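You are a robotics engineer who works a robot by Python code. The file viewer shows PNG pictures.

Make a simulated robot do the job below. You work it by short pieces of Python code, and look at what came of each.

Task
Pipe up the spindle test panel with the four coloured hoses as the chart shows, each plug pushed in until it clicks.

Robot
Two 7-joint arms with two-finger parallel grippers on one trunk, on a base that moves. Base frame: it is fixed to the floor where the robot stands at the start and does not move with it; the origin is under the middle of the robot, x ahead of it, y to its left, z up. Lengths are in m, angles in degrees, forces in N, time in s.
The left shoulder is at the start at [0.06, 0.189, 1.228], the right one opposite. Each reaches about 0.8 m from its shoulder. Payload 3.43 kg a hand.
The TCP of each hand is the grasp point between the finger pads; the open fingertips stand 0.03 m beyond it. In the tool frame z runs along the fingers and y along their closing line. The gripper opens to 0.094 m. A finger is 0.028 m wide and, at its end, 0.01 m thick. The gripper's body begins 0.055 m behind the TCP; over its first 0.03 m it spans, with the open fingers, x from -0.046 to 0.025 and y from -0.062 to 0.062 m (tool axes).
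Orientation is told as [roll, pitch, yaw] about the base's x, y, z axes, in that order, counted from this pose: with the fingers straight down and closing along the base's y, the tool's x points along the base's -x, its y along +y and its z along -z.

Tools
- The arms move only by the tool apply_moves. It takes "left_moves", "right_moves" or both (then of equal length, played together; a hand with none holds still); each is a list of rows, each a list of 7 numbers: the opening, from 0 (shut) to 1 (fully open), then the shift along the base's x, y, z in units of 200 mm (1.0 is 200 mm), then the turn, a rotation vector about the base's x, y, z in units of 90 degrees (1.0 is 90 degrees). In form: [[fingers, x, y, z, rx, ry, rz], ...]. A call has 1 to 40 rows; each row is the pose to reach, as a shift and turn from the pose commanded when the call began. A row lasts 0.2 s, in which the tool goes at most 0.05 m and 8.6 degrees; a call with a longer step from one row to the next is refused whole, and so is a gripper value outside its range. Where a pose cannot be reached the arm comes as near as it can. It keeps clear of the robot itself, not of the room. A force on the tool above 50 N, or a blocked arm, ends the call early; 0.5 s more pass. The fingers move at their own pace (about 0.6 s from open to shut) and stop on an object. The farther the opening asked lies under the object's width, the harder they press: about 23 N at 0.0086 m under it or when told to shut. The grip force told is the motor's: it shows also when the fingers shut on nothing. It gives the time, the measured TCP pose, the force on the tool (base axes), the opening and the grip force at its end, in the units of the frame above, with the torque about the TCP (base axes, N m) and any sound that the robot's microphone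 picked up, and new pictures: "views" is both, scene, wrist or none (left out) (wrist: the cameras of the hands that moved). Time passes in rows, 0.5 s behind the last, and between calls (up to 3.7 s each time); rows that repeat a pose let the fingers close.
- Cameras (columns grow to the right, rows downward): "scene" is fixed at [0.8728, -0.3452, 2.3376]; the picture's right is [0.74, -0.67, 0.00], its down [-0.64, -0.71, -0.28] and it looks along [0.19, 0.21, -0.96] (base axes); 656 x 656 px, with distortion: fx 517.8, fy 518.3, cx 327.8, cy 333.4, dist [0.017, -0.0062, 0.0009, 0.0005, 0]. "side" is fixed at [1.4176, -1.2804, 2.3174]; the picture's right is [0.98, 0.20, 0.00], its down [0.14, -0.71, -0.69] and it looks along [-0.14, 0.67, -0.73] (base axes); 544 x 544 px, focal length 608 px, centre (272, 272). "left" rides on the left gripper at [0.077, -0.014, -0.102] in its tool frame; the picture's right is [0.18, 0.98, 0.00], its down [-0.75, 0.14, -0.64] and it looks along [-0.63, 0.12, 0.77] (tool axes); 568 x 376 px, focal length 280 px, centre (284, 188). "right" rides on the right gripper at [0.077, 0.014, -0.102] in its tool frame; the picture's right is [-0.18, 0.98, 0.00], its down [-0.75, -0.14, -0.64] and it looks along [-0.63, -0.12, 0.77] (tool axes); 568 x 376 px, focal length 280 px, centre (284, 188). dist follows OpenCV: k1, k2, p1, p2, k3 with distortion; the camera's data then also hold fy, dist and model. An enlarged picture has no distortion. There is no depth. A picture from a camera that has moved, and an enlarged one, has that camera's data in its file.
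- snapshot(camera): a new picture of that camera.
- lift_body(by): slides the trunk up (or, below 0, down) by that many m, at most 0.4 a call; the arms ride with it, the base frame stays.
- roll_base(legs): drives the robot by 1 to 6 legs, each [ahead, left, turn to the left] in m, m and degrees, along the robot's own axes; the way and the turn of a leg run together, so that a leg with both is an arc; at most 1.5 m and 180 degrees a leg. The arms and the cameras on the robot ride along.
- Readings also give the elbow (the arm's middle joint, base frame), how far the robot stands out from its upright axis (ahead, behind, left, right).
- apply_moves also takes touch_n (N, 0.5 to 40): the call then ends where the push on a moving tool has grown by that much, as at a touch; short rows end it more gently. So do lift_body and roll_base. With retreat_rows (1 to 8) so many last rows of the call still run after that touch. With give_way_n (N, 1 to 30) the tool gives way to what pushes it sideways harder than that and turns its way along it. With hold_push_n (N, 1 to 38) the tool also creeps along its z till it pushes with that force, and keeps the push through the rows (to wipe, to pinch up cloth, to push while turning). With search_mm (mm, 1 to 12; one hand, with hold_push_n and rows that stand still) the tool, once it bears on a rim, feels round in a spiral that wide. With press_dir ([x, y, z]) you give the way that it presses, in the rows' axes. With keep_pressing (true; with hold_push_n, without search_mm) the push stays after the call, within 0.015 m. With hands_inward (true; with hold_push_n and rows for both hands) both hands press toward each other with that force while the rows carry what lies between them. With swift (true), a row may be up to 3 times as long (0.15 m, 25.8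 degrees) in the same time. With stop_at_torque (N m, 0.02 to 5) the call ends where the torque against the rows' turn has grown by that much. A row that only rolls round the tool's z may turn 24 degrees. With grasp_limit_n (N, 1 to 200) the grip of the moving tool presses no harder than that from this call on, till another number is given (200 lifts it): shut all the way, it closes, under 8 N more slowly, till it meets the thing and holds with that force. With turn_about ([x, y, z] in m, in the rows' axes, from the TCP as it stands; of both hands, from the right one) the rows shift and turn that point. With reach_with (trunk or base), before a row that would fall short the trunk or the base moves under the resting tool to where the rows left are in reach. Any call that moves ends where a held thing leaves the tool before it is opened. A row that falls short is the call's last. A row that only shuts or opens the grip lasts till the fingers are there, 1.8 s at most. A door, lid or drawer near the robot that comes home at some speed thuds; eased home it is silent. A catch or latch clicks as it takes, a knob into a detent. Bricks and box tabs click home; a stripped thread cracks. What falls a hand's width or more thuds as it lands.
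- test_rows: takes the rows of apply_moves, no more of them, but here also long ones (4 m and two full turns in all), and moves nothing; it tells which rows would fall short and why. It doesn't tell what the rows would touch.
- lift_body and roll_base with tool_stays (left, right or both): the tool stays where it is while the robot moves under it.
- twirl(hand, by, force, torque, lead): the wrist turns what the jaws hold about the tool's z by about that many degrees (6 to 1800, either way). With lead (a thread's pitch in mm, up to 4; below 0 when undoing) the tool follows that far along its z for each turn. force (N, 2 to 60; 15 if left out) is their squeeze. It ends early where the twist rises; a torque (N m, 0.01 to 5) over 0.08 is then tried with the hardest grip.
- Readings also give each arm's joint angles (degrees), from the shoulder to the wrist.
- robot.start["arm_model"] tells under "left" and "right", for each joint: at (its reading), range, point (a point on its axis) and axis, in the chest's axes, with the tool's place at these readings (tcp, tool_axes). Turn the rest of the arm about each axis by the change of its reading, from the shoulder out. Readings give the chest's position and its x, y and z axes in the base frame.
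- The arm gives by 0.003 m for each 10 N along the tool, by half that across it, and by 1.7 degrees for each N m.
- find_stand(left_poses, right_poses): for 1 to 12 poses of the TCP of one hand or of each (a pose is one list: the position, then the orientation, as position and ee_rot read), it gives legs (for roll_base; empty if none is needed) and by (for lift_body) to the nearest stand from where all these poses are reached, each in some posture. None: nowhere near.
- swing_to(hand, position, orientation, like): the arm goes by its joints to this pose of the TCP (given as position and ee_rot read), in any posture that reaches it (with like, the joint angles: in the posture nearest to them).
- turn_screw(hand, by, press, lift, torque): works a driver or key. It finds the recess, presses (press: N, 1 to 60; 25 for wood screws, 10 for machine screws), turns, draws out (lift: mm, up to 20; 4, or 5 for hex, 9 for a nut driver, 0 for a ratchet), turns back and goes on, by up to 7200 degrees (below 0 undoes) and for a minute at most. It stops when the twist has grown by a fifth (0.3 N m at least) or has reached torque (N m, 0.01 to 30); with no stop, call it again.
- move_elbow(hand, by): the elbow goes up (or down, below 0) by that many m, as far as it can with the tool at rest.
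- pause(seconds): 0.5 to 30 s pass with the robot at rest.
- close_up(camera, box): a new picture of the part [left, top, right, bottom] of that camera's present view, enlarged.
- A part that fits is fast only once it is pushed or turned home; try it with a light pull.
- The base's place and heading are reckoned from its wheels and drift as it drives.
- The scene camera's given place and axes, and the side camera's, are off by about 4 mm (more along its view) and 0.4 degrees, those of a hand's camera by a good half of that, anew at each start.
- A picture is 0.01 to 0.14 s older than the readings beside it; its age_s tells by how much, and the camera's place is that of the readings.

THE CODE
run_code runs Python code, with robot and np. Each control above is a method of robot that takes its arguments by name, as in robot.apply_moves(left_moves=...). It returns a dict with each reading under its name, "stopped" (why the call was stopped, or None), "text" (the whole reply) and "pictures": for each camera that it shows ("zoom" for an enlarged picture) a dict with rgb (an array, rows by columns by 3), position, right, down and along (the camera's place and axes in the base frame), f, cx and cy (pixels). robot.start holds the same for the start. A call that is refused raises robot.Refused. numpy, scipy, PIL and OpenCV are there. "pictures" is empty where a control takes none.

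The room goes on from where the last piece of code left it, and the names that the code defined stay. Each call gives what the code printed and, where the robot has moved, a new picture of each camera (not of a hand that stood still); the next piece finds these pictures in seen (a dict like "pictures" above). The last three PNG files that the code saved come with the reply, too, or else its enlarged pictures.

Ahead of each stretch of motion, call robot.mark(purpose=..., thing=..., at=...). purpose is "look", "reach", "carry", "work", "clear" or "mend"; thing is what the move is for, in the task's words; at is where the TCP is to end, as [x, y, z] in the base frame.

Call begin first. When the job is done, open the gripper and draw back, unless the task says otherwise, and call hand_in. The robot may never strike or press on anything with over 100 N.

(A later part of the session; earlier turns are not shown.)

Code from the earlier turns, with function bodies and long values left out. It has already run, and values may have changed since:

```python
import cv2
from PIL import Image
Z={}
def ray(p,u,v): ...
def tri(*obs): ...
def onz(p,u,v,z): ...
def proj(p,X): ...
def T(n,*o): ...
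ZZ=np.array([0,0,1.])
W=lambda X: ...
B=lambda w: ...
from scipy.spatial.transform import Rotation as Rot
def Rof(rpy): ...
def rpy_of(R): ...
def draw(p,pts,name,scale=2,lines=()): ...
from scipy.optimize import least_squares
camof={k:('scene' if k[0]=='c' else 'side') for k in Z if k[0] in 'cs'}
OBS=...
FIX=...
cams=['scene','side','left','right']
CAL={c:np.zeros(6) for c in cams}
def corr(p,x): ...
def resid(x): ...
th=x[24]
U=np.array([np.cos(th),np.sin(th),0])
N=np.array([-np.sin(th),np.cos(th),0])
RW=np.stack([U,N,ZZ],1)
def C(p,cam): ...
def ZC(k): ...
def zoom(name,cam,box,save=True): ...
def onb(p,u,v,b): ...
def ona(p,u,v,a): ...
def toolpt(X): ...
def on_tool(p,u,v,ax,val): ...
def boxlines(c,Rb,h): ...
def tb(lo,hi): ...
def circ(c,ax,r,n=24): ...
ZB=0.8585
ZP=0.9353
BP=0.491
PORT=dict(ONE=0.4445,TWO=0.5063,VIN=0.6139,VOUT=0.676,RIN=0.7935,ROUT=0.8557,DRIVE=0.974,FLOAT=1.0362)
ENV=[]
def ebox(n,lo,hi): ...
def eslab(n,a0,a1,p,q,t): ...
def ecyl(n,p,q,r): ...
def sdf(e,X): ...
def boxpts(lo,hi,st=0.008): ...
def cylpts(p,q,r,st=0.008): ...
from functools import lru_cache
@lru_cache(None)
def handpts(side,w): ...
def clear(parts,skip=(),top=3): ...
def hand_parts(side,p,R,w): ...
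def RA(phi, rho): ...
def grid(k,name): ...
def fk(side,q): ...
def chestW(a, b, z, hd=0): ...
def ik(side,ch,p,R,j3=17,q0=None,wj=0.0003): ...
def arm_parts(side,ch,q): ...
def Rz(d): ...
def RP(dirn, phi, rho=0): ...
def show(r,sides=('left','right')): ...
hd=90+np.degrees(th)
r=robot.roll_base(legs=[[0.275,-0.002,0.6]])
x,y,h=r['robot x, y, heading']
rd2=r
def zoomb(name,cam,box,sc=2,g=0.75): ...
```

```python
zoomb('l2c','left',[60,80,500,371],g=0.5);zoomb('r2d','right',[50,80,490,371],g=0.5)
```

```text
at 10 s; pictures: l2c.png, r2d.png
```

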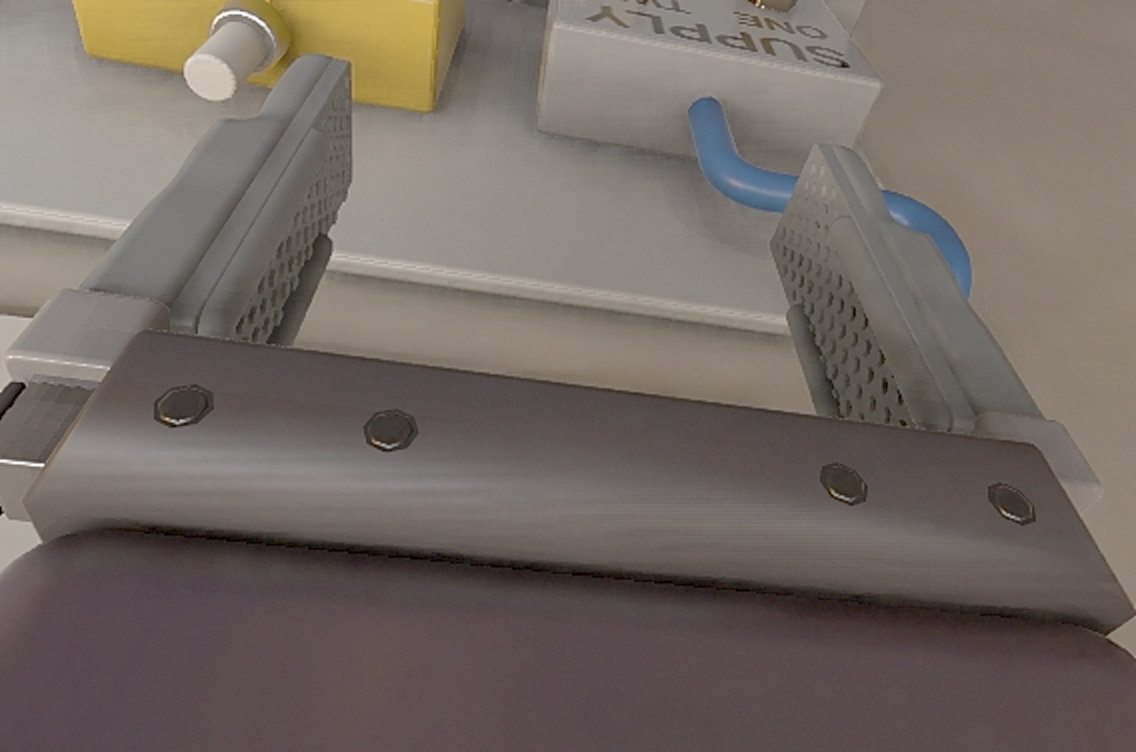

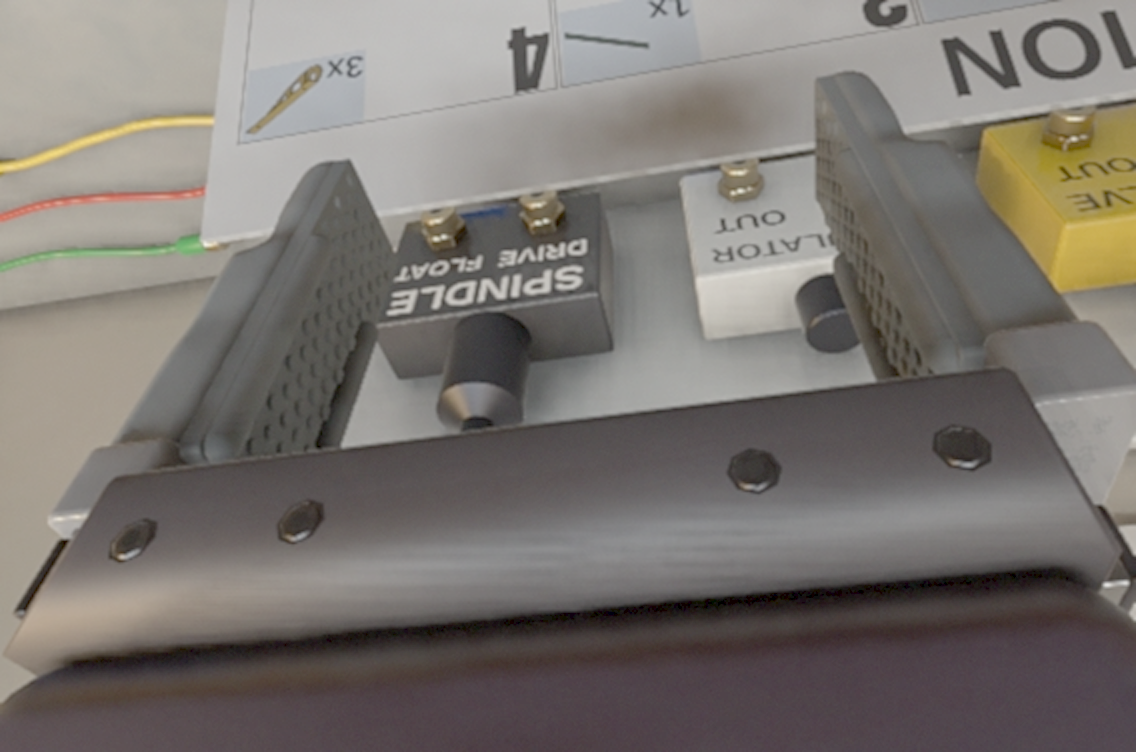

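```python
stand={k:0 for k in camof}
for k in('L1','R1','l1a','r1a'):stand[k]=1
for k in('L2','R2','l2a','l2b','l2c','r2a','r2b','r2c','r2d'):stand[k]=2
O=[]  # (image, point, u, v, sigma)
ren=dict(drive='DRIVE',float='FLOAT',sp_top_fr='spi_top_fr',sp_top_br='spi_top_br')
for n,l in OBS.items():
    for k,u,v in l:O.append((k,ren.get(n,n),u,v,1.0 if k in('R0','L0') else 2.0))
def add(k,sc,sg,**pts):
    for n,(u,v) in pts.items():O.append((k,n,u/sc,v/sc,sg))
add('c1',1,2,VIN=(587,376),blueL_tip=(440,450),blueL_back=(551,428));add('c2',1,2,VOUT=(186,408),RIN=(439,358),ROUT=(573,331))
add('l1a',1,1,VIN=(110,243),TWO=(350,273),ONE=(484,290));add('l1a',1,2,blueL_tip=(319,161),blueL_back=(212,148))
add('L1',1,1,bench_fl=(420,26));add('r1a',1,2,inner=(84,185),sign_br=(311,240));add('s6',1,2,inner=(176,155));add('s5',1,2,sign_br=(331,400),sign_bl=(144,248));add('R1',1,1,sign_bl=(488,99),sign_tl=(567,305))
add('l2a',2,1,TWO=(437,260),ONE=(776,329));add('l2a',2,2,blueL_tip=(327,121),blueL_back=(64,67),sup_top_fr=(220,497),sup_top_fl=(1023,645),sup_bot_fr=(234,308))
add('l2b',2,1,VOUT=(499,82),VIN=(883,161));add('l2b',2,2,val_top_fr=(73,298),val_top_fl=(1008,474),val_bot_fr=(375,151),val_bot_fl=(1088,292),val_btn=(449,662))
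add('r2a',2,2,FLOAT=(247,165),DRIVE=(493,126),ROUT=(986,47),spi_top_fl=(642,373),spi_top_fr=(102,447),spi_bot_fl=(647,121),reg_top_fr=(885,332),reg_bot_fr=(845,88),spi_top_br=(155,582))
add('r2b',2,2,VOUT=(450,144),VIN=(776,91),val_top_fr=(425,453),val_bot_fr=(215,201),val_btn=(922,651))
add('r2c',2,2,yeR_back=(372,264),yeR_tip=(171,296),sign_tr=(968,480))
# gripper features: (image, side, reading, name, u, v, sigma)
TF=[]
def addt(k,side,rd,sc,sg,**pts):
    for n,(u,v) in pts.items():TF.append((k,side,rd,n,u/sc,v/sc,sg))
addt('l2c','left',rd2,2,1,s1m=(184,406),s2m=(391,430),s2p=(844,484),s1p=(1012,504));addt('l2c','left',rd2,2,1.5,cm=(137,328),cp=(1040,444),tm=(352,62),tp=(817,143),um=(352,181),up=(769,245))
addt('r2d','right',rd2,2,1,s1m=(133,540),s2m=(300,521),s2p=(754,470),s1p=(962,447));addt('r2d','right',rd2,2,1.5,cm=(108,478),cp=(1014,367),tm=(349,159),tp=(816,78),um=(396,259),up=(816,193))
addt('s12','right',rd2,2,1.5,s1m=(516,741),s2m=(460,702),s2p=(322,610),s1p=(268,572),cm=(548,786))
GP=dict(th=th,bf=.513,zt=1.006,zo=.909,bp=BP,zp=ZP,hw=.064,hp=.031,bb=.556,sup=.475,val=.645,reg=.825,spi=1.005,sx=.025,sz=-.062,y1=.036,y2=.02,cy=.0436,fz=.028,fx=.014,fy=0.)
PB=dict(ONE=('sup',-1),TWO=('sup',1),VIN=('val',-1),VOUT=('val',1),RIN=('reg',-1),ROUT=('reg',1),DRIVE=('spi',-1),FLOAT=('spi',1))
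def struct(n,g):
    if n in PB: b,s=PB[n];return np.array([g[b]+s*g['hp'],g['bp'],g['zp']])
    t=n.split('_')
    if len(t)==3 and t[0] in g and t[1] in('top','bot'):
        return np.array([g[t[0]]+(1 if t[2][1]=='r' else -1)*g['hw'],g['bf'] if t[2][0]=='f' else g['bb'],g['zt'] if t[1]=='top' else g['zo']])
def tfeat(n,g,w=.047):
    s=1 if n[-1]=='p' else -1;t=n[:-1]
    return np.array({'s1':[g['sx'],s*g['y1'],g['sz']],'s2':[g['sx'],s*g['y2'],g['sz']],'c':[.025,s*g['cy'],-.055],'t':[g['fx'],s*(w+g['fy']),g['fz']],'u':[-g['fx'],s*(w+g['fy']),g['fz']]}[t])
CEN={0:np.zeros(3),1:np.array([.5473,-.6121,0]),2:np.array([.6921,-.3732,0])}
OFF={1:np.zeros(3),2:np.zeros(3)}
def odo2true(s,off):
    if s==0:return np.eye(3),np.zeros(3)
    R=Rz(np.degrees(off[2]));return R,CEN[s]-R@CEN[s]+np.array([off[0],off[1],0])
def place(p,R,t):
    q=dict(p);q['position']=R@p['position']+t
    for a in('right','down','along'):q[a]=R@p[a]
    return q
FP={}
def BA(verbose=True):
    global th,U,N,RW
    free=sorted({o[1] for o in O if struct(o[1],GP) is None});gk=list(GP)
    for n in free:
        if n not in FP: FP[n]=tri(*[(ZC(k),u,v) for k,m,u,v,s in O if m==n])[0]
    used=sorted({o[0] for o in O}|{o[0] for o in TF}|{'s7','c7'})
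    def unpack(x):
        return {c:x[6*i:6*i+6] for i,c in enumerate(cams)},{1:x[24:27],2:x[27:30]},dict(zip(gk,x[30:30+len(gk)])),dict(zip(free,x[30+len(gk):].reshape(-1,3)))
    def res(x,detail=False):
        cal,off,g,X=unpack(x);Rw=Rz(np.degrees(g['th']));T={s:odo2true(s,off.get(s)) for s in(0,1,2)}
        Zc={k:place(corr(Z[k],cal[camof[k]]),*T[stand.get(k,2) if camof[k] in('left','right') else 0]) for k in used}
        r=[];lab=[]
        for k,n,u,v,s in O:
            Xn=X[n] if n in X else Rw@struct(n,g);r+=list((proj(Zc[k],Xn)-[u,v])/s);lab+=[(k,n)]*2
        for k,side,rd,n,u,v,s in TF:
            Xo=np.array(rd[side+'_position'])+Rof(rd[side+'_ee_rot'])@tfeat(n,g,rd[side+'_opening']/2)
            r+=list((proj(Zc[k],T[2][0]@Xo+T[2][1])-[u,v])/s);lab+=[(k,n)]*2
        if detail:return sorted([(round(abs(a),1),l) for a,l in zip(r,lab)],reverse=True)[:8]
        for k,Xf,u,v in FIX: r+=list((proj(Zc[k],Xf)-[u,v])/3.)
        for c in cams:
            s=1 if c in('scene','side') else .55
            r+=list(cal[c][:3]/(0.004*s))+list(cal[c][3:]/np.radians(0.4*s))
        z=np.array([X[n][2] for n in X if n.endswith('_back') or (n.endswith('_tip') and n!='sp_tip')]);r+=list((z-z.mean())/0.001)
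        r+=[(X[n][2]-z.mean()+.008)/.0015 for n in('bench_fl','inner','seam_wall')]
        r+=[(g['sx']-.025)/.001,(g['fx']-.014)/.001,g['fy']/.0007,(g['fz']-.029)/.0015]
        return np.array(r)
    x0=np.r_[np.concatenate([CAL[c] for c in cams]),OFF[1],OFF[2],[GP[k] for k in gk],np.concatenate([FP[n] for n in free])]
    s=least_squares(res,x0,loss='soft_l1',x_scale=0.01,max_nfev=25)
    cal,off,g,X=unpack(s.x);CAL.update(cal);OFF.update(off);GP.update(g);FP.update(X)
    th=GP['th'];U=np.array([np.cos(th),np.sin(th),0]);N=np.array([-np.sin(th),np.cos(th),0]);RW=np.stack([U,N,ZZ],1)
    if verbose:
        print('cost',s.cost,len(s.fun),res(s.x,True))
        for c in cams:print(c,CAL[c][:3],np.degrees(CAL[c][3:]))
        print({k:(W([*v[:2],0])[:2],np.degrees(v[2])) for k,v in OFF.items()});print({k:round(float(v),4) for k,v in GP.items()},np.degrees(th))
        for n in free:print(n,W(FP[n]),end='; ')
import time;t0=time.time();BA();print(time.time()-t0)
```

```text
cost 48.26789432815097 343 [(np.float64(5.3), ('r2a', 'spi_top_fr')), (np.float64(4.3), ('R0', 'bench_fl')), (np.float64(4.1), ('R1', 'sign_tl')), (np.float64(2.5), ('s1', 'sign_tl')), (np.float64(1.6), ('R0', 'bench_fl')), (np.float64(1.5), ('s12', 'cm')), (np.float64(1.5), ('s1', 'sup_bot_fr')), (np.float64(1.3), ('r2a', 'spi_top_fl'))]
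scene [ 0.0034 -0.001   0.0089] [0.427  0.0511 0.0499]
side [-0.0016  0.0062 -0.0039] [ 0.1409 -0.1819 -0.2064]
left [ 0.0007 -0.0006 -0.0047] [ 0.0144 -0.2217 -0.0114]
right [ 0.0031 -0.0057 -0.004 ] [0.0119 0.0192 0.224 ]
{1: (array([-0.0012, -0.0074]), np.float64(-0.1553550707347911)), 2: (array([ 0.0051, -0.0069]), np.float64(0.08600382216454769))}
{'th': -0.5317, 'bf': 0.5118, 'zt': 1.0058, 'zo': 0.9083, 'bp': 0.4904, 'zp': 0.9341, 'hw': 0.0639, 'hp': 0.0311, 'bb': 0.5557, 'sup': 0.4761, 'val': 0.6461, 'reg': 0.8263, 'spi': 1.0061, 'sx': 0.0249, 'sz': -0.0632, 'y1': 0.0395, 'y2': 0.0217, 'cy': 0.047, 'fz': 0.0312, 'fx': 0.0138, 'fy': 0.0011} -30.46600048468876
bench_fl [0.363  0.1771 0.8537]; blueL_back [0.5795 0.4856 0.8658]; blueL_tip [0.5264 0.4853 0.8656]; blueR_back [1.0568 0.484  0.8662]; blueR_tip [1.1095 0.4835 0.8658]; grL_back [1.2625 0.528  0.8657]; grL_tip [1.2092 0.5275 0.8656]; grR_back [1.7396 0.5276 0.8656]; grR_tip [1.7915 0.5269 0.8659]; inner [1.1229 0.1772 0.8573]; panel_tr [1.1058 0.5624 1.0966]; redL_back [1.2151 0.4864 0.8656]; redL_tip [1.162  0.4864 0.8656]; redR_back [1.6922 0.4858 0.8659]; redR_tip [1.7446 0.4853 0.8657]; reg_knob [0.8263 0.5337 1.0353]; seam_wall [1.1266 0.5628 0.8576]; sign_bl [0.5986 0.2308 0.8504]; sign_br [1.0298 0.2235 0.8601]; sign_tl [0.6137 0.3733 1.1244]; sign_tr [1.0326 0.3707 1.1236]; sp_tip [1.0064 0.5328 1.1202]; val_btn [0.6464 0.533  1.0506]; yeR_back [1.3438 0.4432 0.8662]; yeR_tip [1.3969 0.4428 0.866 ]; 12.629876136779785
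at 10 s; pictures: none, as the robot has not moved
```

```python
bad={('r2a','spi_top_fr'),('R0','bench_fl'),('R1','sign_tl')}
O[:]=[o for o in O if (o[0],o[1]) not in bad]
BA()
def build_env():
    global ZB,ZP,BP,PORT,ZH
    g=GP;ZH=float(np.mean([W(FP[n])[2] for n in FP if n.endswith('_back')]));ZB=ZH-.008;ZP=g['zp'];BP=g['bp'];bf=g['bf'];bm=(bf+g['bb'])/2
    PORT={n:struct(n,g)[0] for n in PB};ENV.clear()
    ebox('bench',[.363,.177,ZB-.035],[1.125,.57,ZB]);ebox('bench2',[1.124,-.037,ZB-.035],[2.4,.57,ZB])
    ebox('wall',[-1,.564,0],[3,.7,2.5]);ebox('panel',[.37,g['bb'],ZB],[1.106,.57,1.097]);ebox('chart',[.38,.561,1.11],[1.1,.57,1.5])
    for n in('sup','val','reg','spi'): ebox('blk_'+n,[g[n]-.064,bf,g['zo']],[g[n]+.064,.56,g['zt']])
    for n,a in PORT.items(): ecyl('port_'+n,[a,BP,ZP],[a,bf,ZP],.011);ecyl('hex_'+n,[a,bf-.009,ZP],[a,bf,ZP],.0135)
    ecyl('btn',[g['val'],bm,1.0],[g['val'],bm,1.051],.008);ecyl('btn0',[g['val'],bm,1.0],[g['val'],bm,1.02],.013)
    ecyl('knob',[g['reg'],bm,1.0],[g['reg'],bm,1.036],.016)
    ecyl('spindle',[g['spi'],bm,1.0],[g['spi'],bm,1.068],.022);ecyl('shaft',[g['spi'],bm,1.0],[g['spi'],bm,1.121],.009)
    ecyl('pipe',[g['sup'],bm,1.0],[g['sup'],bm,1.055],.008);ecyl('pipe2',[g['sup'],bm,1.052],[.38,bm,1.052],.009);ecyl('pipe3',[.385,bm,1.05],[.385,.55,1.11],.012)
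    sb=(W(FP['sign_tl'])[1]+W(FP['sign_tr'])[1])/2+.0015
    eslab('sign',.609,1.033,(.227,ZB),(sb,1.1235),.005)
    eslab('strut',.69,.949,(.404,ZB),(.338,1.063),.005)
    ebox('plate',[.609,.226,ZB-.01],[1.032,.416,ZB+.003])
    ebox('spars',[1.17,.17,ZB],[1.56,.32,ZB+.07]);ebox('jig',[1.14,-.03,ZB],[1.6,.2,ZB+.1]);ebox('ribs',[1.62,.26,ZB],[1.82,.45,ZB+.06])
    ebox('switch',[.13,.545,1.05],[.25,.57,1.22])
    for n in DONE: ecyl('plug_'+n,[PORT[n],BP-.037,ZP],[PORT[n],BP,ZP],.008)
DONE=[];build_env()
def o2w():
    R,t=odo2true(2,OFF[2]);return RW.T@R,RW.T@t
def pose(side,r=None):
    r=r or LAST;A,t=o2w();return A@np.array(r[side+'_position'])+t,A@Rof(r[side+'_ee_rot'])
def toodo(p):
    A,t=o2w();return A.T@(np.array(p)-t)
def chest(r=None):
    r=r or LAST;A,t=o2w();return A@np.array(r['chest position'])+t,A@np.array(r['chest axes']).T
def CW(k):  # picture in wall frame
    p=ZC(k)
    return place(p,*o2w()) if camof[k] in('left','right') else place(p,RW.T,np.zeros(3))
def show(r,sides=('left','right')):
    print('t',r.get('time_s'),'stopped',r['stopped'],'chest',chest(r)[0])
    for s in sides:
        p,R=pose(s,r);A=o2w()[0]
        print(s,p,'x',R[:,0].round(3),'z',R[:,2].round(3),'F',(A@r[s+'_ft_force']).round(1),'T',(A@r[s+'_ft_torque']).round(2),'open',r[s+'_opening'],r[s+'_finger_force'],'q',r[s+'_joint angles'])
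    for l in r['text'].split('\n'):
        if not any(l.startswith(x) for x in('left_pos','left_ee','left_ft','left_op','left_fi','left_jo','left_el','right_pos','right_ee','right_ft','right_op','right_fi','right_jo','right_el','time_s','trunk travel','robot x','stands out','chest ')):print('  >',l)
LAST=rd2;WID=dict(left=.094,right=.094)
from scipy.interpolate import PchipInterpolator
def plan(side,wps,v=0.04,wv=7.0,start=None,ease=True):
    """wps: (tcp, R, opening m). Smooth monotone spline through them, sampled as rows."""
    p0,Rs=start or pose(side);K=[(p0,Rs,WID[side])]+[(np.array(p,float),R,w) for p,R,w in wps]
    Rm=K[len(K)//2][1]
    Y=np.array([np.r_[p,Rot.from_matrix(R@Rm.T).as_rotvec(),w] for p,R,w in K])
    d=np.maximum(np.maximum(np.linalg.norm(np.diff(Y[:,:3],axis=0),axis=1)/v,np.degrees(np.linalg.norm(np.diff(Y[:,3:6],axis=0),axis=1))/wv),.05)
    T=np.r_[0,np.cumsum(d)];f=PchipInterpolator(T,Y);tt=np.linspace(0,T[-1],600);y=f(tt)
    ds=np.maximum(np.linalg.norm(np.diff(y[:,:3],axis=0),axis=1)/v,np.degrees(np.linalg.norm(np.diff(y[:,3:6],axis=0),axis=1))/wv)+1e-6
    s=np.r_[0,np.cumsum(ds)];L=s[-1]
    if ease and L>2:
        n=int(np.ceil(L+1.6));st=np.ones(n);st[0]=.5;st[-1]=.3;st[-2]=.7
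    else: st=np.ones(max(1,int(np.ceil(L))))
    y=f(np.interp(np.cumsum(st)/st.sum()*L,s,tt))
    return [(a[:3],Rot.from_rotvec(a[3:6]).as_matrix()@Rm,float(a[6])) for a in y]
def rows_of(side,path):
    p0,Rs=pose(side);A=o2w()[0]
    return [[float(np.clip(w/.094,0,1)),*map(float,A.T@(p-p0)/.2),*map(float,A.T@Rot.from_matrix(R@Rs.T).as_rotvec()/(np.pi/2))] for p,R,w in path]
def check(side,path,held=None,skip=(),sub=2,j3=None,arm=True):
    ch=chest();q=np.array(LAST[side+'_joint angles']);j3=q[2] if j3 is None else j3;prev=(*pose(side),WID[side]);worst={}
    for i,(p,R,w) in enumerate(path):
        cs=[]
        for s in np.arange(1,sub+1)/sub:
            pp=prev[0]+s*(p-prev[0]);RR=Rot.from_rotvec(s*Rot.from_matrix(R@prev[1].T).as_rotvec()).as_matrix()@prev[1]
            parts=hand_parts(side,pp,RR,.016 if held is not None else max(w,.016))
            if held is not None:
                tip,ax=held;parts['plug']=pp+np.r_[cylpts(tip,tip-.016*ax,.0035,.004),cylpts(tip-.016*ax,tip-.053*ax,.008,.005)]@RR.T
            cs+=clear(parts,skip,top=6)
        e=0;gam=0
        if arm:
            q,e=ik(side,ch,p,R,j3,q);ap,gam=arm_parts(side,ch,q);cs+=clear(ap,skip)
        for c,a,b in cs:
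            if c<worst.get((a,b),(99,))[0]:worst[(a,b)]=(c,i)
        if e>0.001:print('row',i,'short',round(e,4),q.round())
        prev=(p,R,w)
    print(len(path),'rows; end q',q.round(),'gamma',round(gam),sorted([(v[0],v[1],*k) for k,v in worst.items() if v[0]<20])[:9])
def go(side,path,**kw):
    global LAST
    r=robot.apply_moves(**{side+'_moves':rows_of(side,path)},**kw);LAST=r;WID[side]=path[-1][2];show(r,(side,));return r
def mark(purpose,thing,p):robot.mark(purpose=purpose,thing=thing,at=[round(float(x),4) for x in toodo(p)])
show(LAST)
tipB=W(FP['blueL_tip']);aB=tipB[0]+.034;Rb=RP(180,0)
path=plan('left',[([.552,.462,1.10],RP(150,0),.084),([aB,.457,1.0],Rb,.078),([aB,.459,.945],Rb,.077)])
check('left',path);print(robot.test_rows(left_moves=rows_of('left',path))['text'])
```

```text
cost 31.58044370535441 337 [(np.float64(1.8), ('s1', 'sign_tl')), (np.float64(1.4), ('s1', 'sup_bot_fr')), (np.float64(1.3), ('s12', 'cm')), (np.float64(1.2), ('r2a', 'spi_top_fl')), (np.float64(1.1), ('s5', 'sign_bl')), (np.float64(1.1), ('c2', 'reg_top_fr')), (np.float64(1.0), ('s6', 'inner')), (np.float64(1.0), ('s2', 'reg_top_fr'))]
scene [ 0.0032 -0.0007  0.0089] [0.4589 0.0518 0.029 ]
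side [-0.0007  0.0062 -0.0026] [ 0.1571 -0.2018 -0.2382]
left [ 0.0006 -0.0005 -0.0048] [ 0.0753 -0.1958 -0.0431]
right [ 0.003  -0.0058 -0.0041] [0.0115 0.0263 0.2299]
{1: (array([ 0.0002, -0.0055]), np.float64(-0.07484790790331355)), 2: (array([ 0.0051, -0.0062]), np.float64(0.07954576444347297))}
{'th': -0.5313, 'bf': 0.5118, 'zt': 1.0061, 'zo': 0.9085, 'bp': 0.4904, 'zp': 0.9344, 'hw': 0.0639, 'hp': 0.031, 'bb': 0.5556, 'sup': 0.4765, 'val': 0.6464, 'reg': 0.8265, 'spi': 1.0063, 'sx': 0.025, 'sz': -0.0633, 'y1': 0.0395, 'y2': 0.0217, 'cy': 0.0471, 'fz': 0.0313, 'fx': 0.0138, 'fy': 0.0011} -30.4422724971971
bench_fl [0.3667 0.1782 0.8584]; blueL_back [0.5798 0.4855 0.8667]; blueL_tip [0.5268 0.4852 0.8665]; blueR_back [1.057  0.4839 0.867 ]; blueR_tip [1.1097 0.4834 0.8666]; grL_back [1.2626 0.5279 0.8666]; grL_tip [1.2093 0.5274 0.8664]; grR_back [1.7393 0.5275 0.8665]; grR_tip [1.7912 0.5268 0.8668]; inner [1.1231 0.1785 0.8583]; panel_tr [1.1059 0.5624 1.097 ]; redL_back [1.2152 0.4864 0.8665]; redL_tip [1.1621 0.4863 0.8664]; redR_back [1.692  0.4857 0.8669]; redR_tip [1.7443 0.4853 0.8667]; reg_knob [0.8265 0.5338 1.0356]; seam_wall [1.1268 0.5627 0.8584]; sign_bl [0.6025 0.2295 0.8552]; sign_br [1.0301 0.2244 0.8614]; sign_tl [0.613  0.373  1.1238]; sign_tr [1.0327 0.3708 1.1237]; sp_tip [1.0065 0.5328 1.1205]; val_btn [0.6467 0.5331 1.0508]; yeR_back [1.3437 0.4432 0.8668]; yeR_tip [1.3967 0.4428 0.8667]; t 9.8 stopped None chest [0.7902 0.0243 1.3473]
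left [0.5344 0.4941 1.1634] x [ 0.002 -1.     0.002] z [ 0.    -0.002 -1.   ] F [-0.5  0.7 -0.4] T [-0.01  0.02  0.01] open 0.094 0.1 q [9.2, 30.9, 18.1, 93.4, 0.0, 37.7, -9.2]
right [0.913  0.3488 1.1908] x [ 0.    -1.     0.002] z [ 0.    -0.002 -1.   ] F [-0.2 -0.5 -0.1] T [0.03 0.02 0.03] open 0.0942 0.0 q [-13.9, 10.8, 15.7, 129.3, -0.1, 24.1, 14.0]
17 rows; end q [ 6. 63. 18. 90. -0.  9. 84.] gamma 81 [(5.4, 14, 'fing', 'blk_sup'), (6.1, 14, 'fing', 'blk_val'), (6.8, 16, 'body', 'blk_sup'), (6.8, 16, 'body', 'blk_val')]
every row is in reach
at 10 s; pictures: scene, side
```

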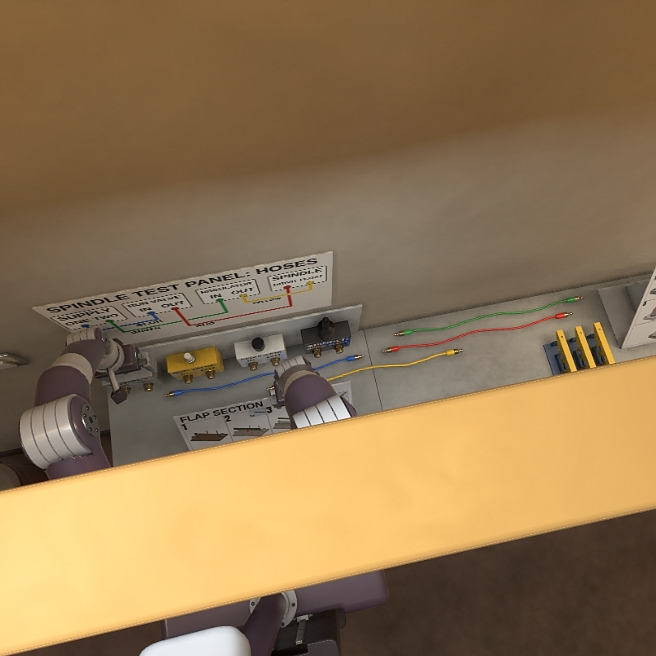

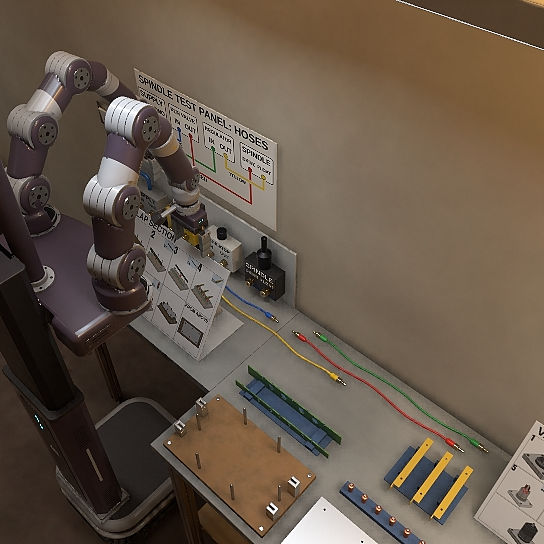

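```python
_hp=handpts
@lru_cache(None)
def handpts(side,w):
    D=dict(_hp(side,w));D['body']=boxpts([-.025,-.0475,-.1],[.025,.0475,-.055]);return D
path=plan('left',[([.552,.460,1.10],RP(150,0),.086),([aB,.454,1.0],Rb,.083),([aB,.456,.945],Rb,.083)])
check('left',path)
mark('reach','blue hose, left plug',[aB,.456,.89])
r=go('left',path)
```

```text
17 rows; end q [ 6. 63. 18. 91. -0.  8. 84.] gamma 82 [(5.4, 15, 'fing', 'blk_sup'), (6.2, 14, 'fing', 'blk_val'), (8.3, 16, 'body', 'blk_sup'), (8.3, 16, 'body', 'blk_val')]
t 14.3 stopped None chest [0.7902 0.0241 1.3473]
left [0.5622 0.4559 0.9442] x [1.    0.    0.002] z [ 0.002  0.002 -1.   ] F [0.3 0.3 0.5] T [-0.02 -0.    0.01] open 0.0836 0.1 q [6.0, 56.0, 30.5, 83.0, 0.8, 10.3, 83.0]
  > left joints allow a turn about the tool's z of: [250.0, -80.0]
at 14 s; pictures: scene, left, side
```

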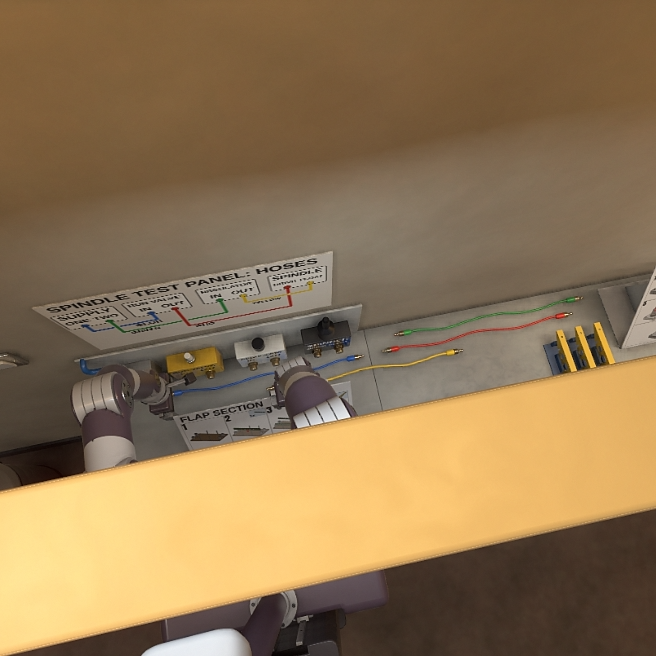

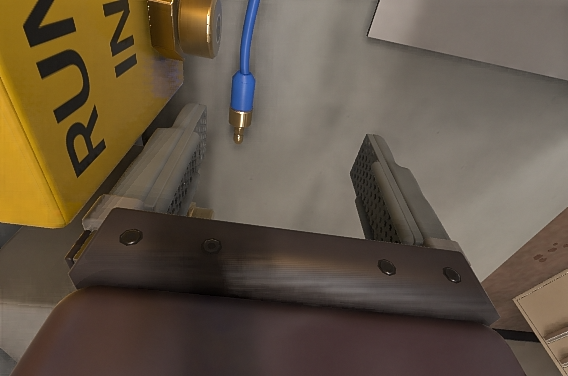

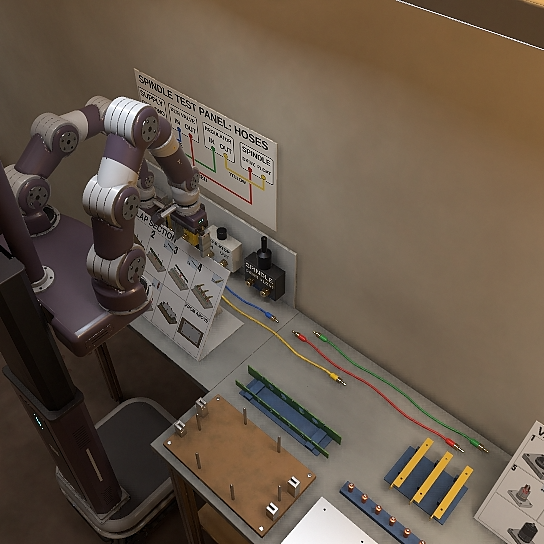

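```python
Z['L3']=seen['left'];camof['L3']='left';rd3=r
zoomb('l3a','left',[140,0,380,159])
p=CW('l3a')
for n,X in dict(tip=W(FP['blueL_tip']),back=W(FP['blueL_back']),VIN=struct('VIN',GP),vbfl=struct('val_bot_fl',GP),plate=[.609,.416,ZB+.003]).items():print(n,proj(p,X)*2)
print(proj(CW('L3'),struct('val_top_fl',GP)))
```

```text
tip [471.9195 689.84  ]
back [501.7122 357.8058]
VIN [389.8172 177.3385]
vbfl [217.9463 415.9626]
plate [1059.6074  219.8764]
[ 75.8169 235.2517]
at 14 s; pictures: l3a.png
```

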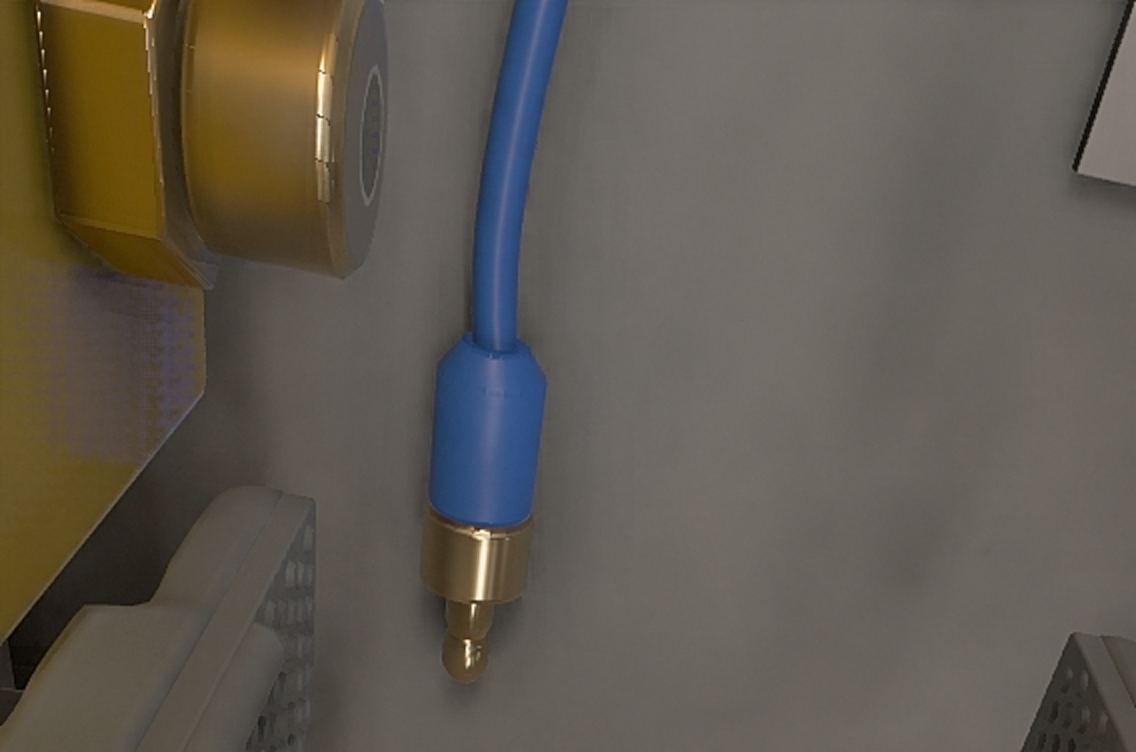

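```python
add('l3a',2,2,blueL_tip=(464,679),blueL_back=(495,345),vb=(203,393)) if False else None
add('l3a',2,2,blueL_tip=(464,679),blueL_back=(495,345),val_bot_fl=(203,393));add('l3a',2,1.5,VIN=(372,135));add('L3',1,1.5,val_top_fl=(65,227))
add('l3a',2,2,plate_bl=(1076,172));add('l1a',1,2,plate_bl=(152,12))
FP['plate_bl']=B([.609,.416,ZB+.003])
BA();build_env();print();print(pose('left'),ZB,ZH,ZP,BP,PORT)
```

```text
cost 40.11159431277571 351 [(np.float64(3.4), ('s12', 'cm')), (np.float64(2.0), ('s1', 'sign_tl')), (np.float64(2.0), ('l3a', 'VIN')), (np.float64(1.4), ('s12', 's1p')), (np.float64(1.4), ('s1', 'sup_bot_fr')), (np.float64(1.3), ('l2c', 'cp')), (np.float64(1.2), ('r2b', 'VIN')), (np.float64(1.2), ('r2a', 'spi_top_fl'))]
scene [ 0.0025 -0.0006  0.0099] [0.4347 0.0943 0.0417]
side [-0.0034  0.0063 -0.0034] [ 0.133  -0.1264 -0.2298]
left [ 0.0008 -0.0001 -0.003 ] [ 0.0929 -0.3815 -0.0877]
right [ 0.0031 -0.0054 -0.0024] [ 0.0264 -0.0107  0.2257]
{1: (array([-0.0006, -0.0075]), np.float64(-0.08906768959162252)), 2: (array([ 0.0051, -0.0079]), np.float64(0.11647435899218538))}
{'th': -0.5314, 'bf': 0.5115, 'zt': 1.0051, 'zo': 0.9076, 'bp': 0.4901, 'zp': 0.9333, 'hw': 0.0639, 'hp': 0.031, 'bb': 0.5553, 'sup': 0.4769, 'val': 0.6469, 'reg': 0.8267, 'spi': 1.0064, 'sx': 0.0243, 'sz': -0.0627, 'y1': 0.0389, 'y2': 0.0214, 'cy': 0.046, 'fz': 0.0302, 'fx': 0.0135, 'fy': 0.0003} -30.445756685507884
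bench_fl [0.3672 0.178  0.8576]; blueL_back [0.5801 0.4849 0.8662]; blueL_tip [0.5273 0.4849 0.8658]; blueR_back [1.0572 0.4834 0.8663]; blueR_tip [1.1099 0.4829 0.8658]; grL_back [1.2628 0.5274 0.8658]; grL_tip [1.2095 0.5268 0.8656]; grR_back [1.7398 0.5268 0.8657]; grR_tip [1.7917 0.5261 0.866 ]; inner [1.1229 0.1777 0.8574]; panel_tr [1.106  0.5618 1.0964]; plate_bl [0.6129 0.4143 0.8603]; redL_back [1.2155 0.4858 0.8657]; redL_tip [1.1623 0.4858 0.8656]; redR_back [1.6924 0.485  0.866 ]; redR_tip [1.7447 0.4846 0.8658]; reg_knob [0.8267 0.5333 1.035 ]; seam_wall [1.1271 0.5622 0.8576]; sign_bl [0.602  0.2293 0.8534]; sign_br [1.03   0.2237 0.8603]; sign_tl [0.6133 0.3728 1.1232]; sign_tr [1.0326 0.3704 1.123 ]; sp_tip [1.0066 0.5323 1.12  ]; val_btn [0.6468 0.5329 1.0496]; yeR_back [1.3439 0.4428 0.866 ]; yeR_tip [1.3969 0.4424 0.8658]; 
(array([0.5619, 0.4541, 0.9442]), array([[ 1.    ,  0.0011,  0.0017],
       [ 0.0011, -1.    ,  0.0017],
       [ 0.0017, -0.0017, -1.    ]])) 0.8579306753318552 0.8659306753318552 0.9332734452279865 0.49010480600423406 {'ONE': np.float64(0.4459200429800255), 'TWO': np.float64(0.5078618893026967), 'VIN': np.float64(0.6159195215895492), 'VOUT': np.float64(0.6778613679122205), 'RIN': np.float64(0.7957372562247957), 'ROUT': np.float64(0.857679102547467), 'DRIVE': np.float64(0.9754773079169866), 'FLOAT': np.float64(1.0374191542396578)}
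at 14 s; pictures: none, as the robot has not moved
```

```python
aB=W(FP['blueL_tip'])[0]+.034
path=plan('left',[([aB,.4565,.925],Rb,.083),([aB,.4565,.8890],Rb,.083)],v=.02)
check('left',path,skip=(('fing','bench'),))
r=go('left',path,touch_n=4)
```

```text
5 rows; end q [ 6. 67. 31. 73.  0. 10. 84.] gamma 80 [(5.4, 1, 'fing', 'blk_sup'), (6.2, 0, 'fing', 'blk_val'), (7.5, 1, 'body', 'blk_sup'), (7.5, 1, 'body', 'blk_val'), (16.9, 4, 'body', 'hex_TWO'), (18.0, 4, 'body', 'hex_VIN')]
t 17.1 stopped None chest [0.7902 0.0224 1.3473]
left [0.5617 0.4567 0.8894] x [1.    0.001 0.002] z [ 0.002  0.002 -1.   ] F [-1.5  1.1  0.8] T [-0.06  0.05 -0.03] open 0.0836 0.0 q [6.1, 66.8, 29.6, 74.3, 0.8, 9.1, 82.9]
  > left joints allow a turn about the tool's z of: [250.0, -80.0]
at 17 s; pictures: scene, left, side
```

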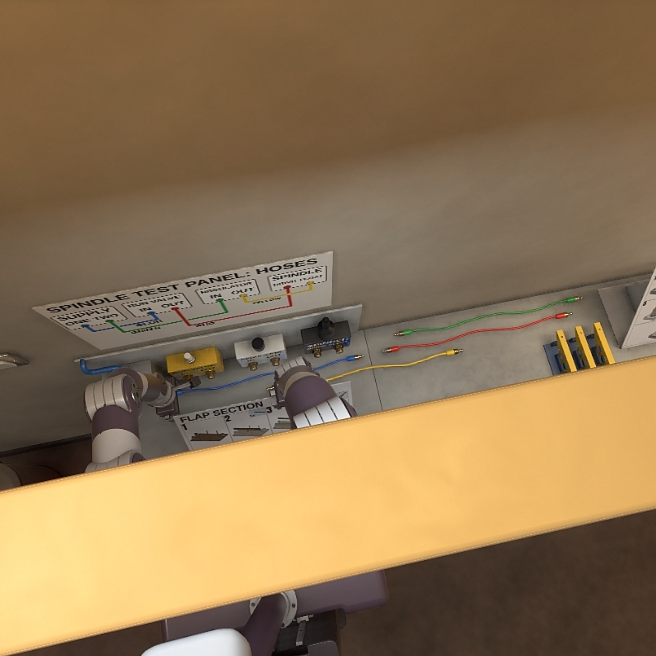

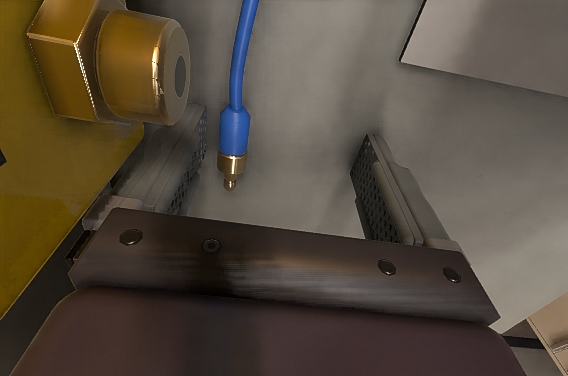

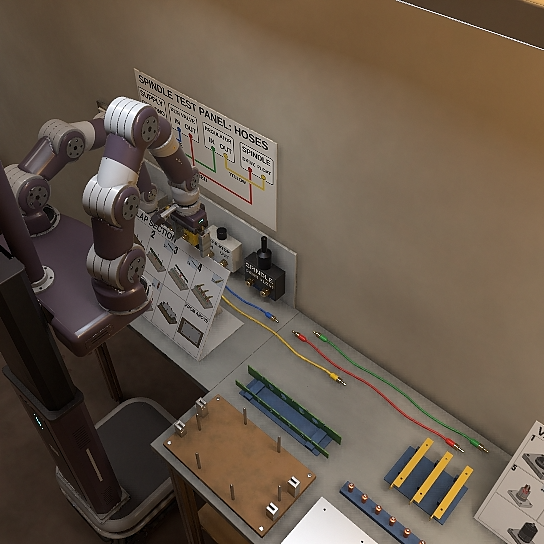

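```python
Z['L4']=seen['left'];camof['L4']='left'
zoomb('l4a','left',[100,30,350,195])
p=CW('l4a')
for n,X in dict(tip=W(FP['blueL_tip']),back=W(FP['blueL_back']),VIN=struct('VIN',GP)).items():print(n,proj(p,X)*2)
p0,Rc=pose('left')
path=[(p0,Rc,w) for w in(.073,.061,.049,.037,.026,.016,0,0)]
r=go('left',path)
zoomb('l5a','left',[190,80,390,212])
```

```text
tip [580.1395 727.1257]
back [607.0603 355.6364]
VIN [344.9656 224.1746]
t 19.7 stopped None chest [0.7901 0.0226 1.3473]
left [0.5616 0.4567 0.8896] x [1.    0.001 0.   ] z [ 0.    -0.007 -1.   ] F [ 0.2  0.3 -0.4] T [-0.01 -0.03  0.02] open 0.0144 20.5 q [6.0, 67.0, 29.3, 74.2, -0.4, 9.8, 84.2]
  > left_mean force: [0.08, 0.02, 0.13]
  > right_mean force: [-0.12, 0.04, -0.14]
  > left joints allow a turn about the tool's z of: [250.0, -80.0]
at 20 s; pictures: scene, left, side, l4a.png, l5a.png
```

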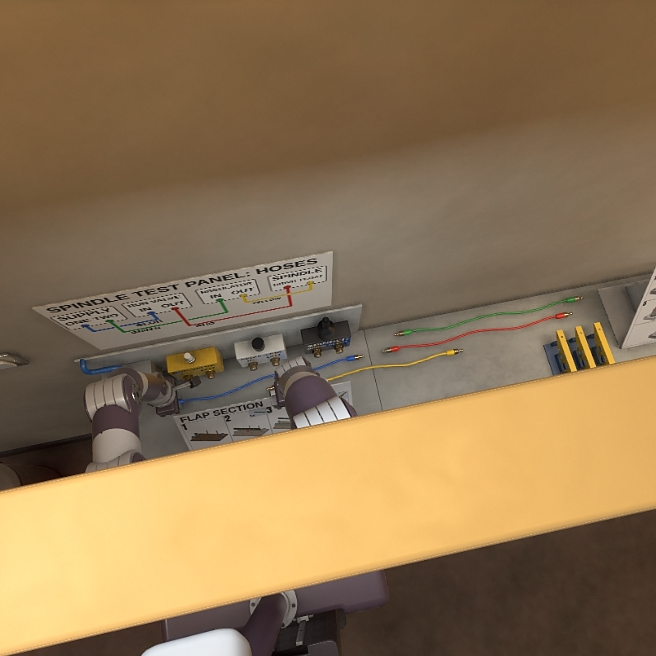

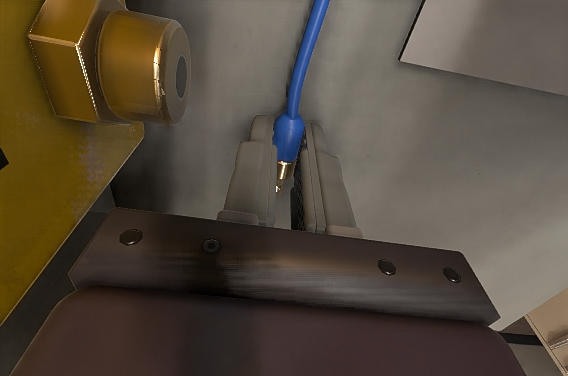

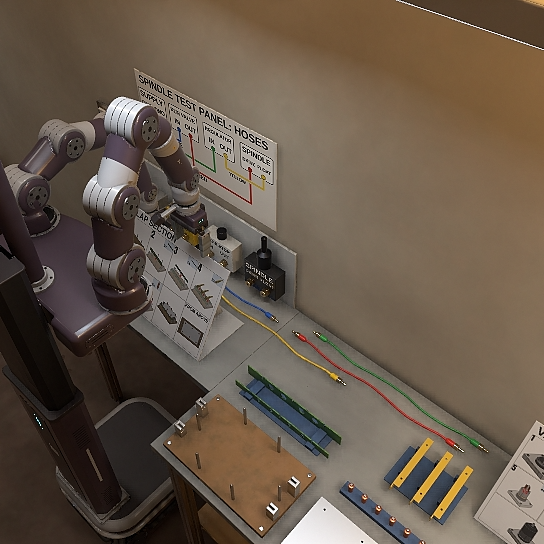

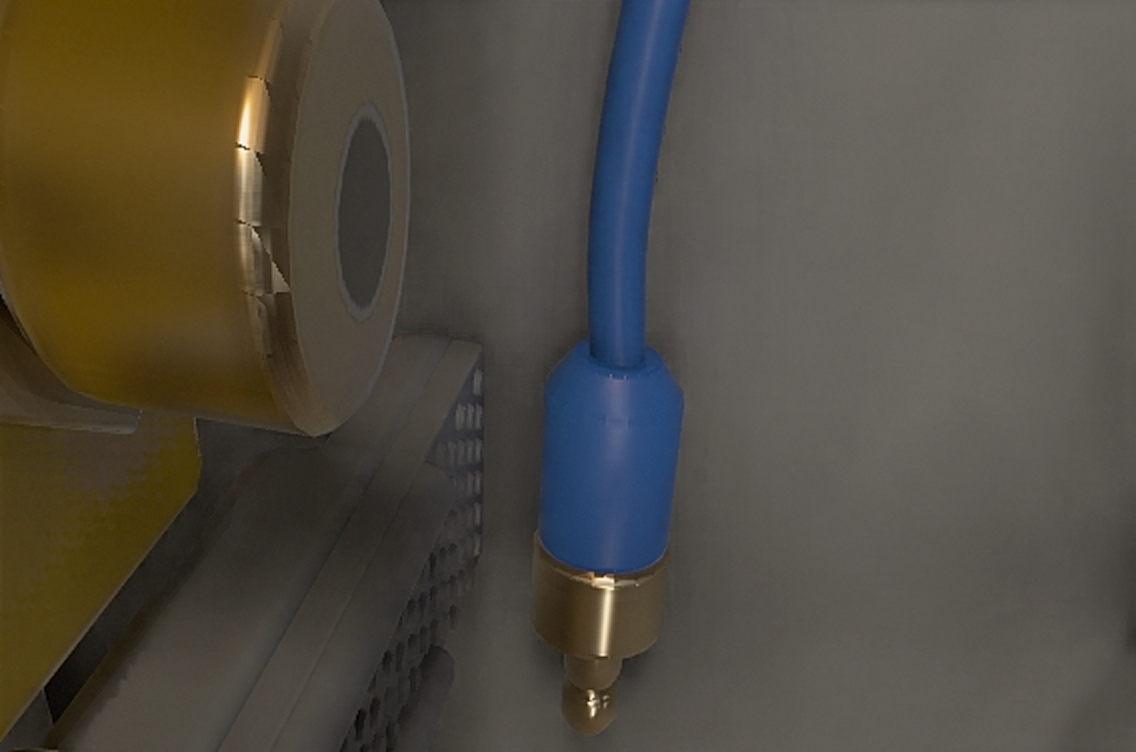

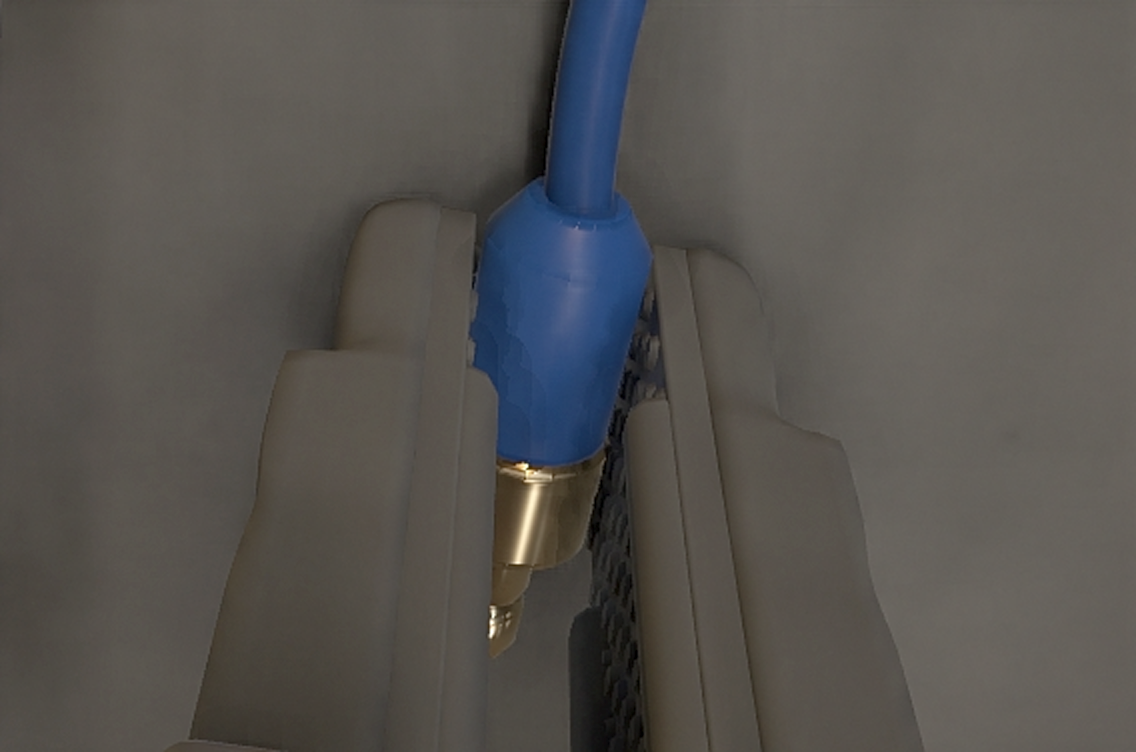

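```python
add('l4a',2,2,blueL_tip=(587,729),blueL_back=(617,358));add('l4a',2,2,VIN=(364,212));add('L4',1,1,plate_bl=(401,62))
BA(False);build_env();print(CAL['left'][:3],np.degrees(CAL['left'][3:]),ZH,ZP,BP,PORT['ONE'],PORT['VIN'])
def intool(side,k,u,v,z,r=None):
    p,R=pose(side,r);return R.T@(onz(CW(k),u,v,z)-p)
bk=intool('left','l5a',583/2,200/2,ZH);tp_=intool('left','l5a',487/2,655/2,ZH);print('back',bk,'tip',tp_,np.linalg.norm(bk-tp_))
HELD=(np.array([bk[0]-.053,0,bk[2]]),np.array([-1.,0,0]))
p0,Rc=pose('left')
path=plan('left',[([.555,.452,.935],Rb,0),([.52,.452,1.01],Rb,0),([.45,.456,1.11],Rb,0),([.385,.452,1.20],Rb,0)],v=.03)
check('left',path,HELD,skip=(('fing','bench'),('plug','bench')));print(robot.test_rows(left_moves=rows_of('left',path))['text'])
```

```text
[ 0.0006  0.0001 -0.0027] [ 0.1943 -0.2985 -0.0843] 0.8655257453013024 0.9323318605377074 0.49043042976510326 0.4454793466275486 0.6156794768916837
back [0.0189 0.0008 0.0241] tip [-0.0343  0.0011  0.0241] 0.053180948492881755
14 rows; end q [30. 23. 29. 81.  0. 47. 60.] gamma 43 [(7.8, 0, 'body', 'blk_sup'), (7.8, 0, 'body', 'blk_val')]
every row is in reach
at 20 s; pictures: scene, side
```

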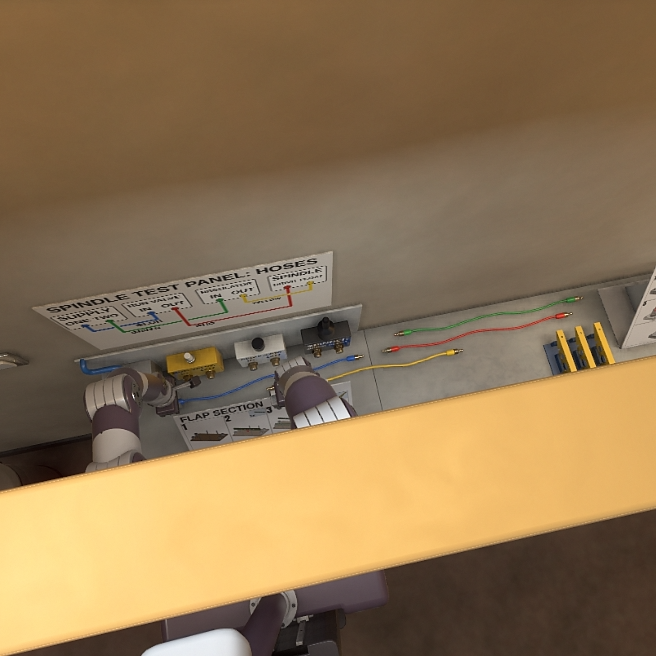

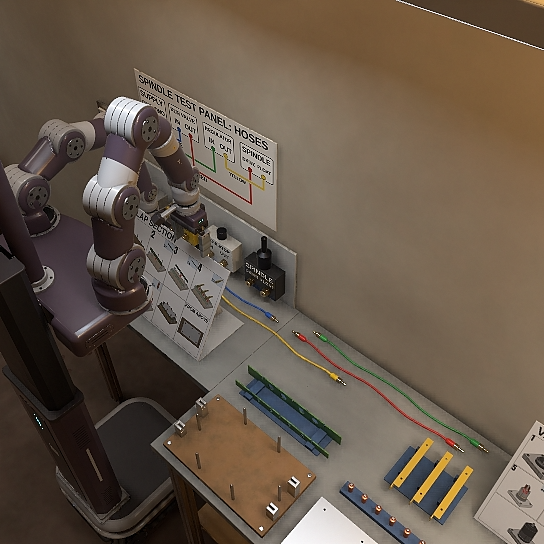

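```python
mark('carry','blue hose',[.385,.452,1.20])
r=go('left',path)
zoomb('c8','scene',[90,320,310,440],sc=1.5)
```

```text
t 23.5 stopped None chest [0.7907 0.0225 1.3462]
left [0.385  0.4524 1.2013] x [ 1.     0.002 -0.007] z [-0.007  0.007 -1.   ] F [ 0.4 -0.2  0.2] T [0.02 0.02 0.  ] open 0.0144 20.5 q [30.1, 28.2, 16.9, 90.0, -0.1, 44.4, 59.8]
  > left joints allow a turn about the tool's z of: [230.0, -110.0]
at 24 s; pictures: scene, left, side, c8.png
```

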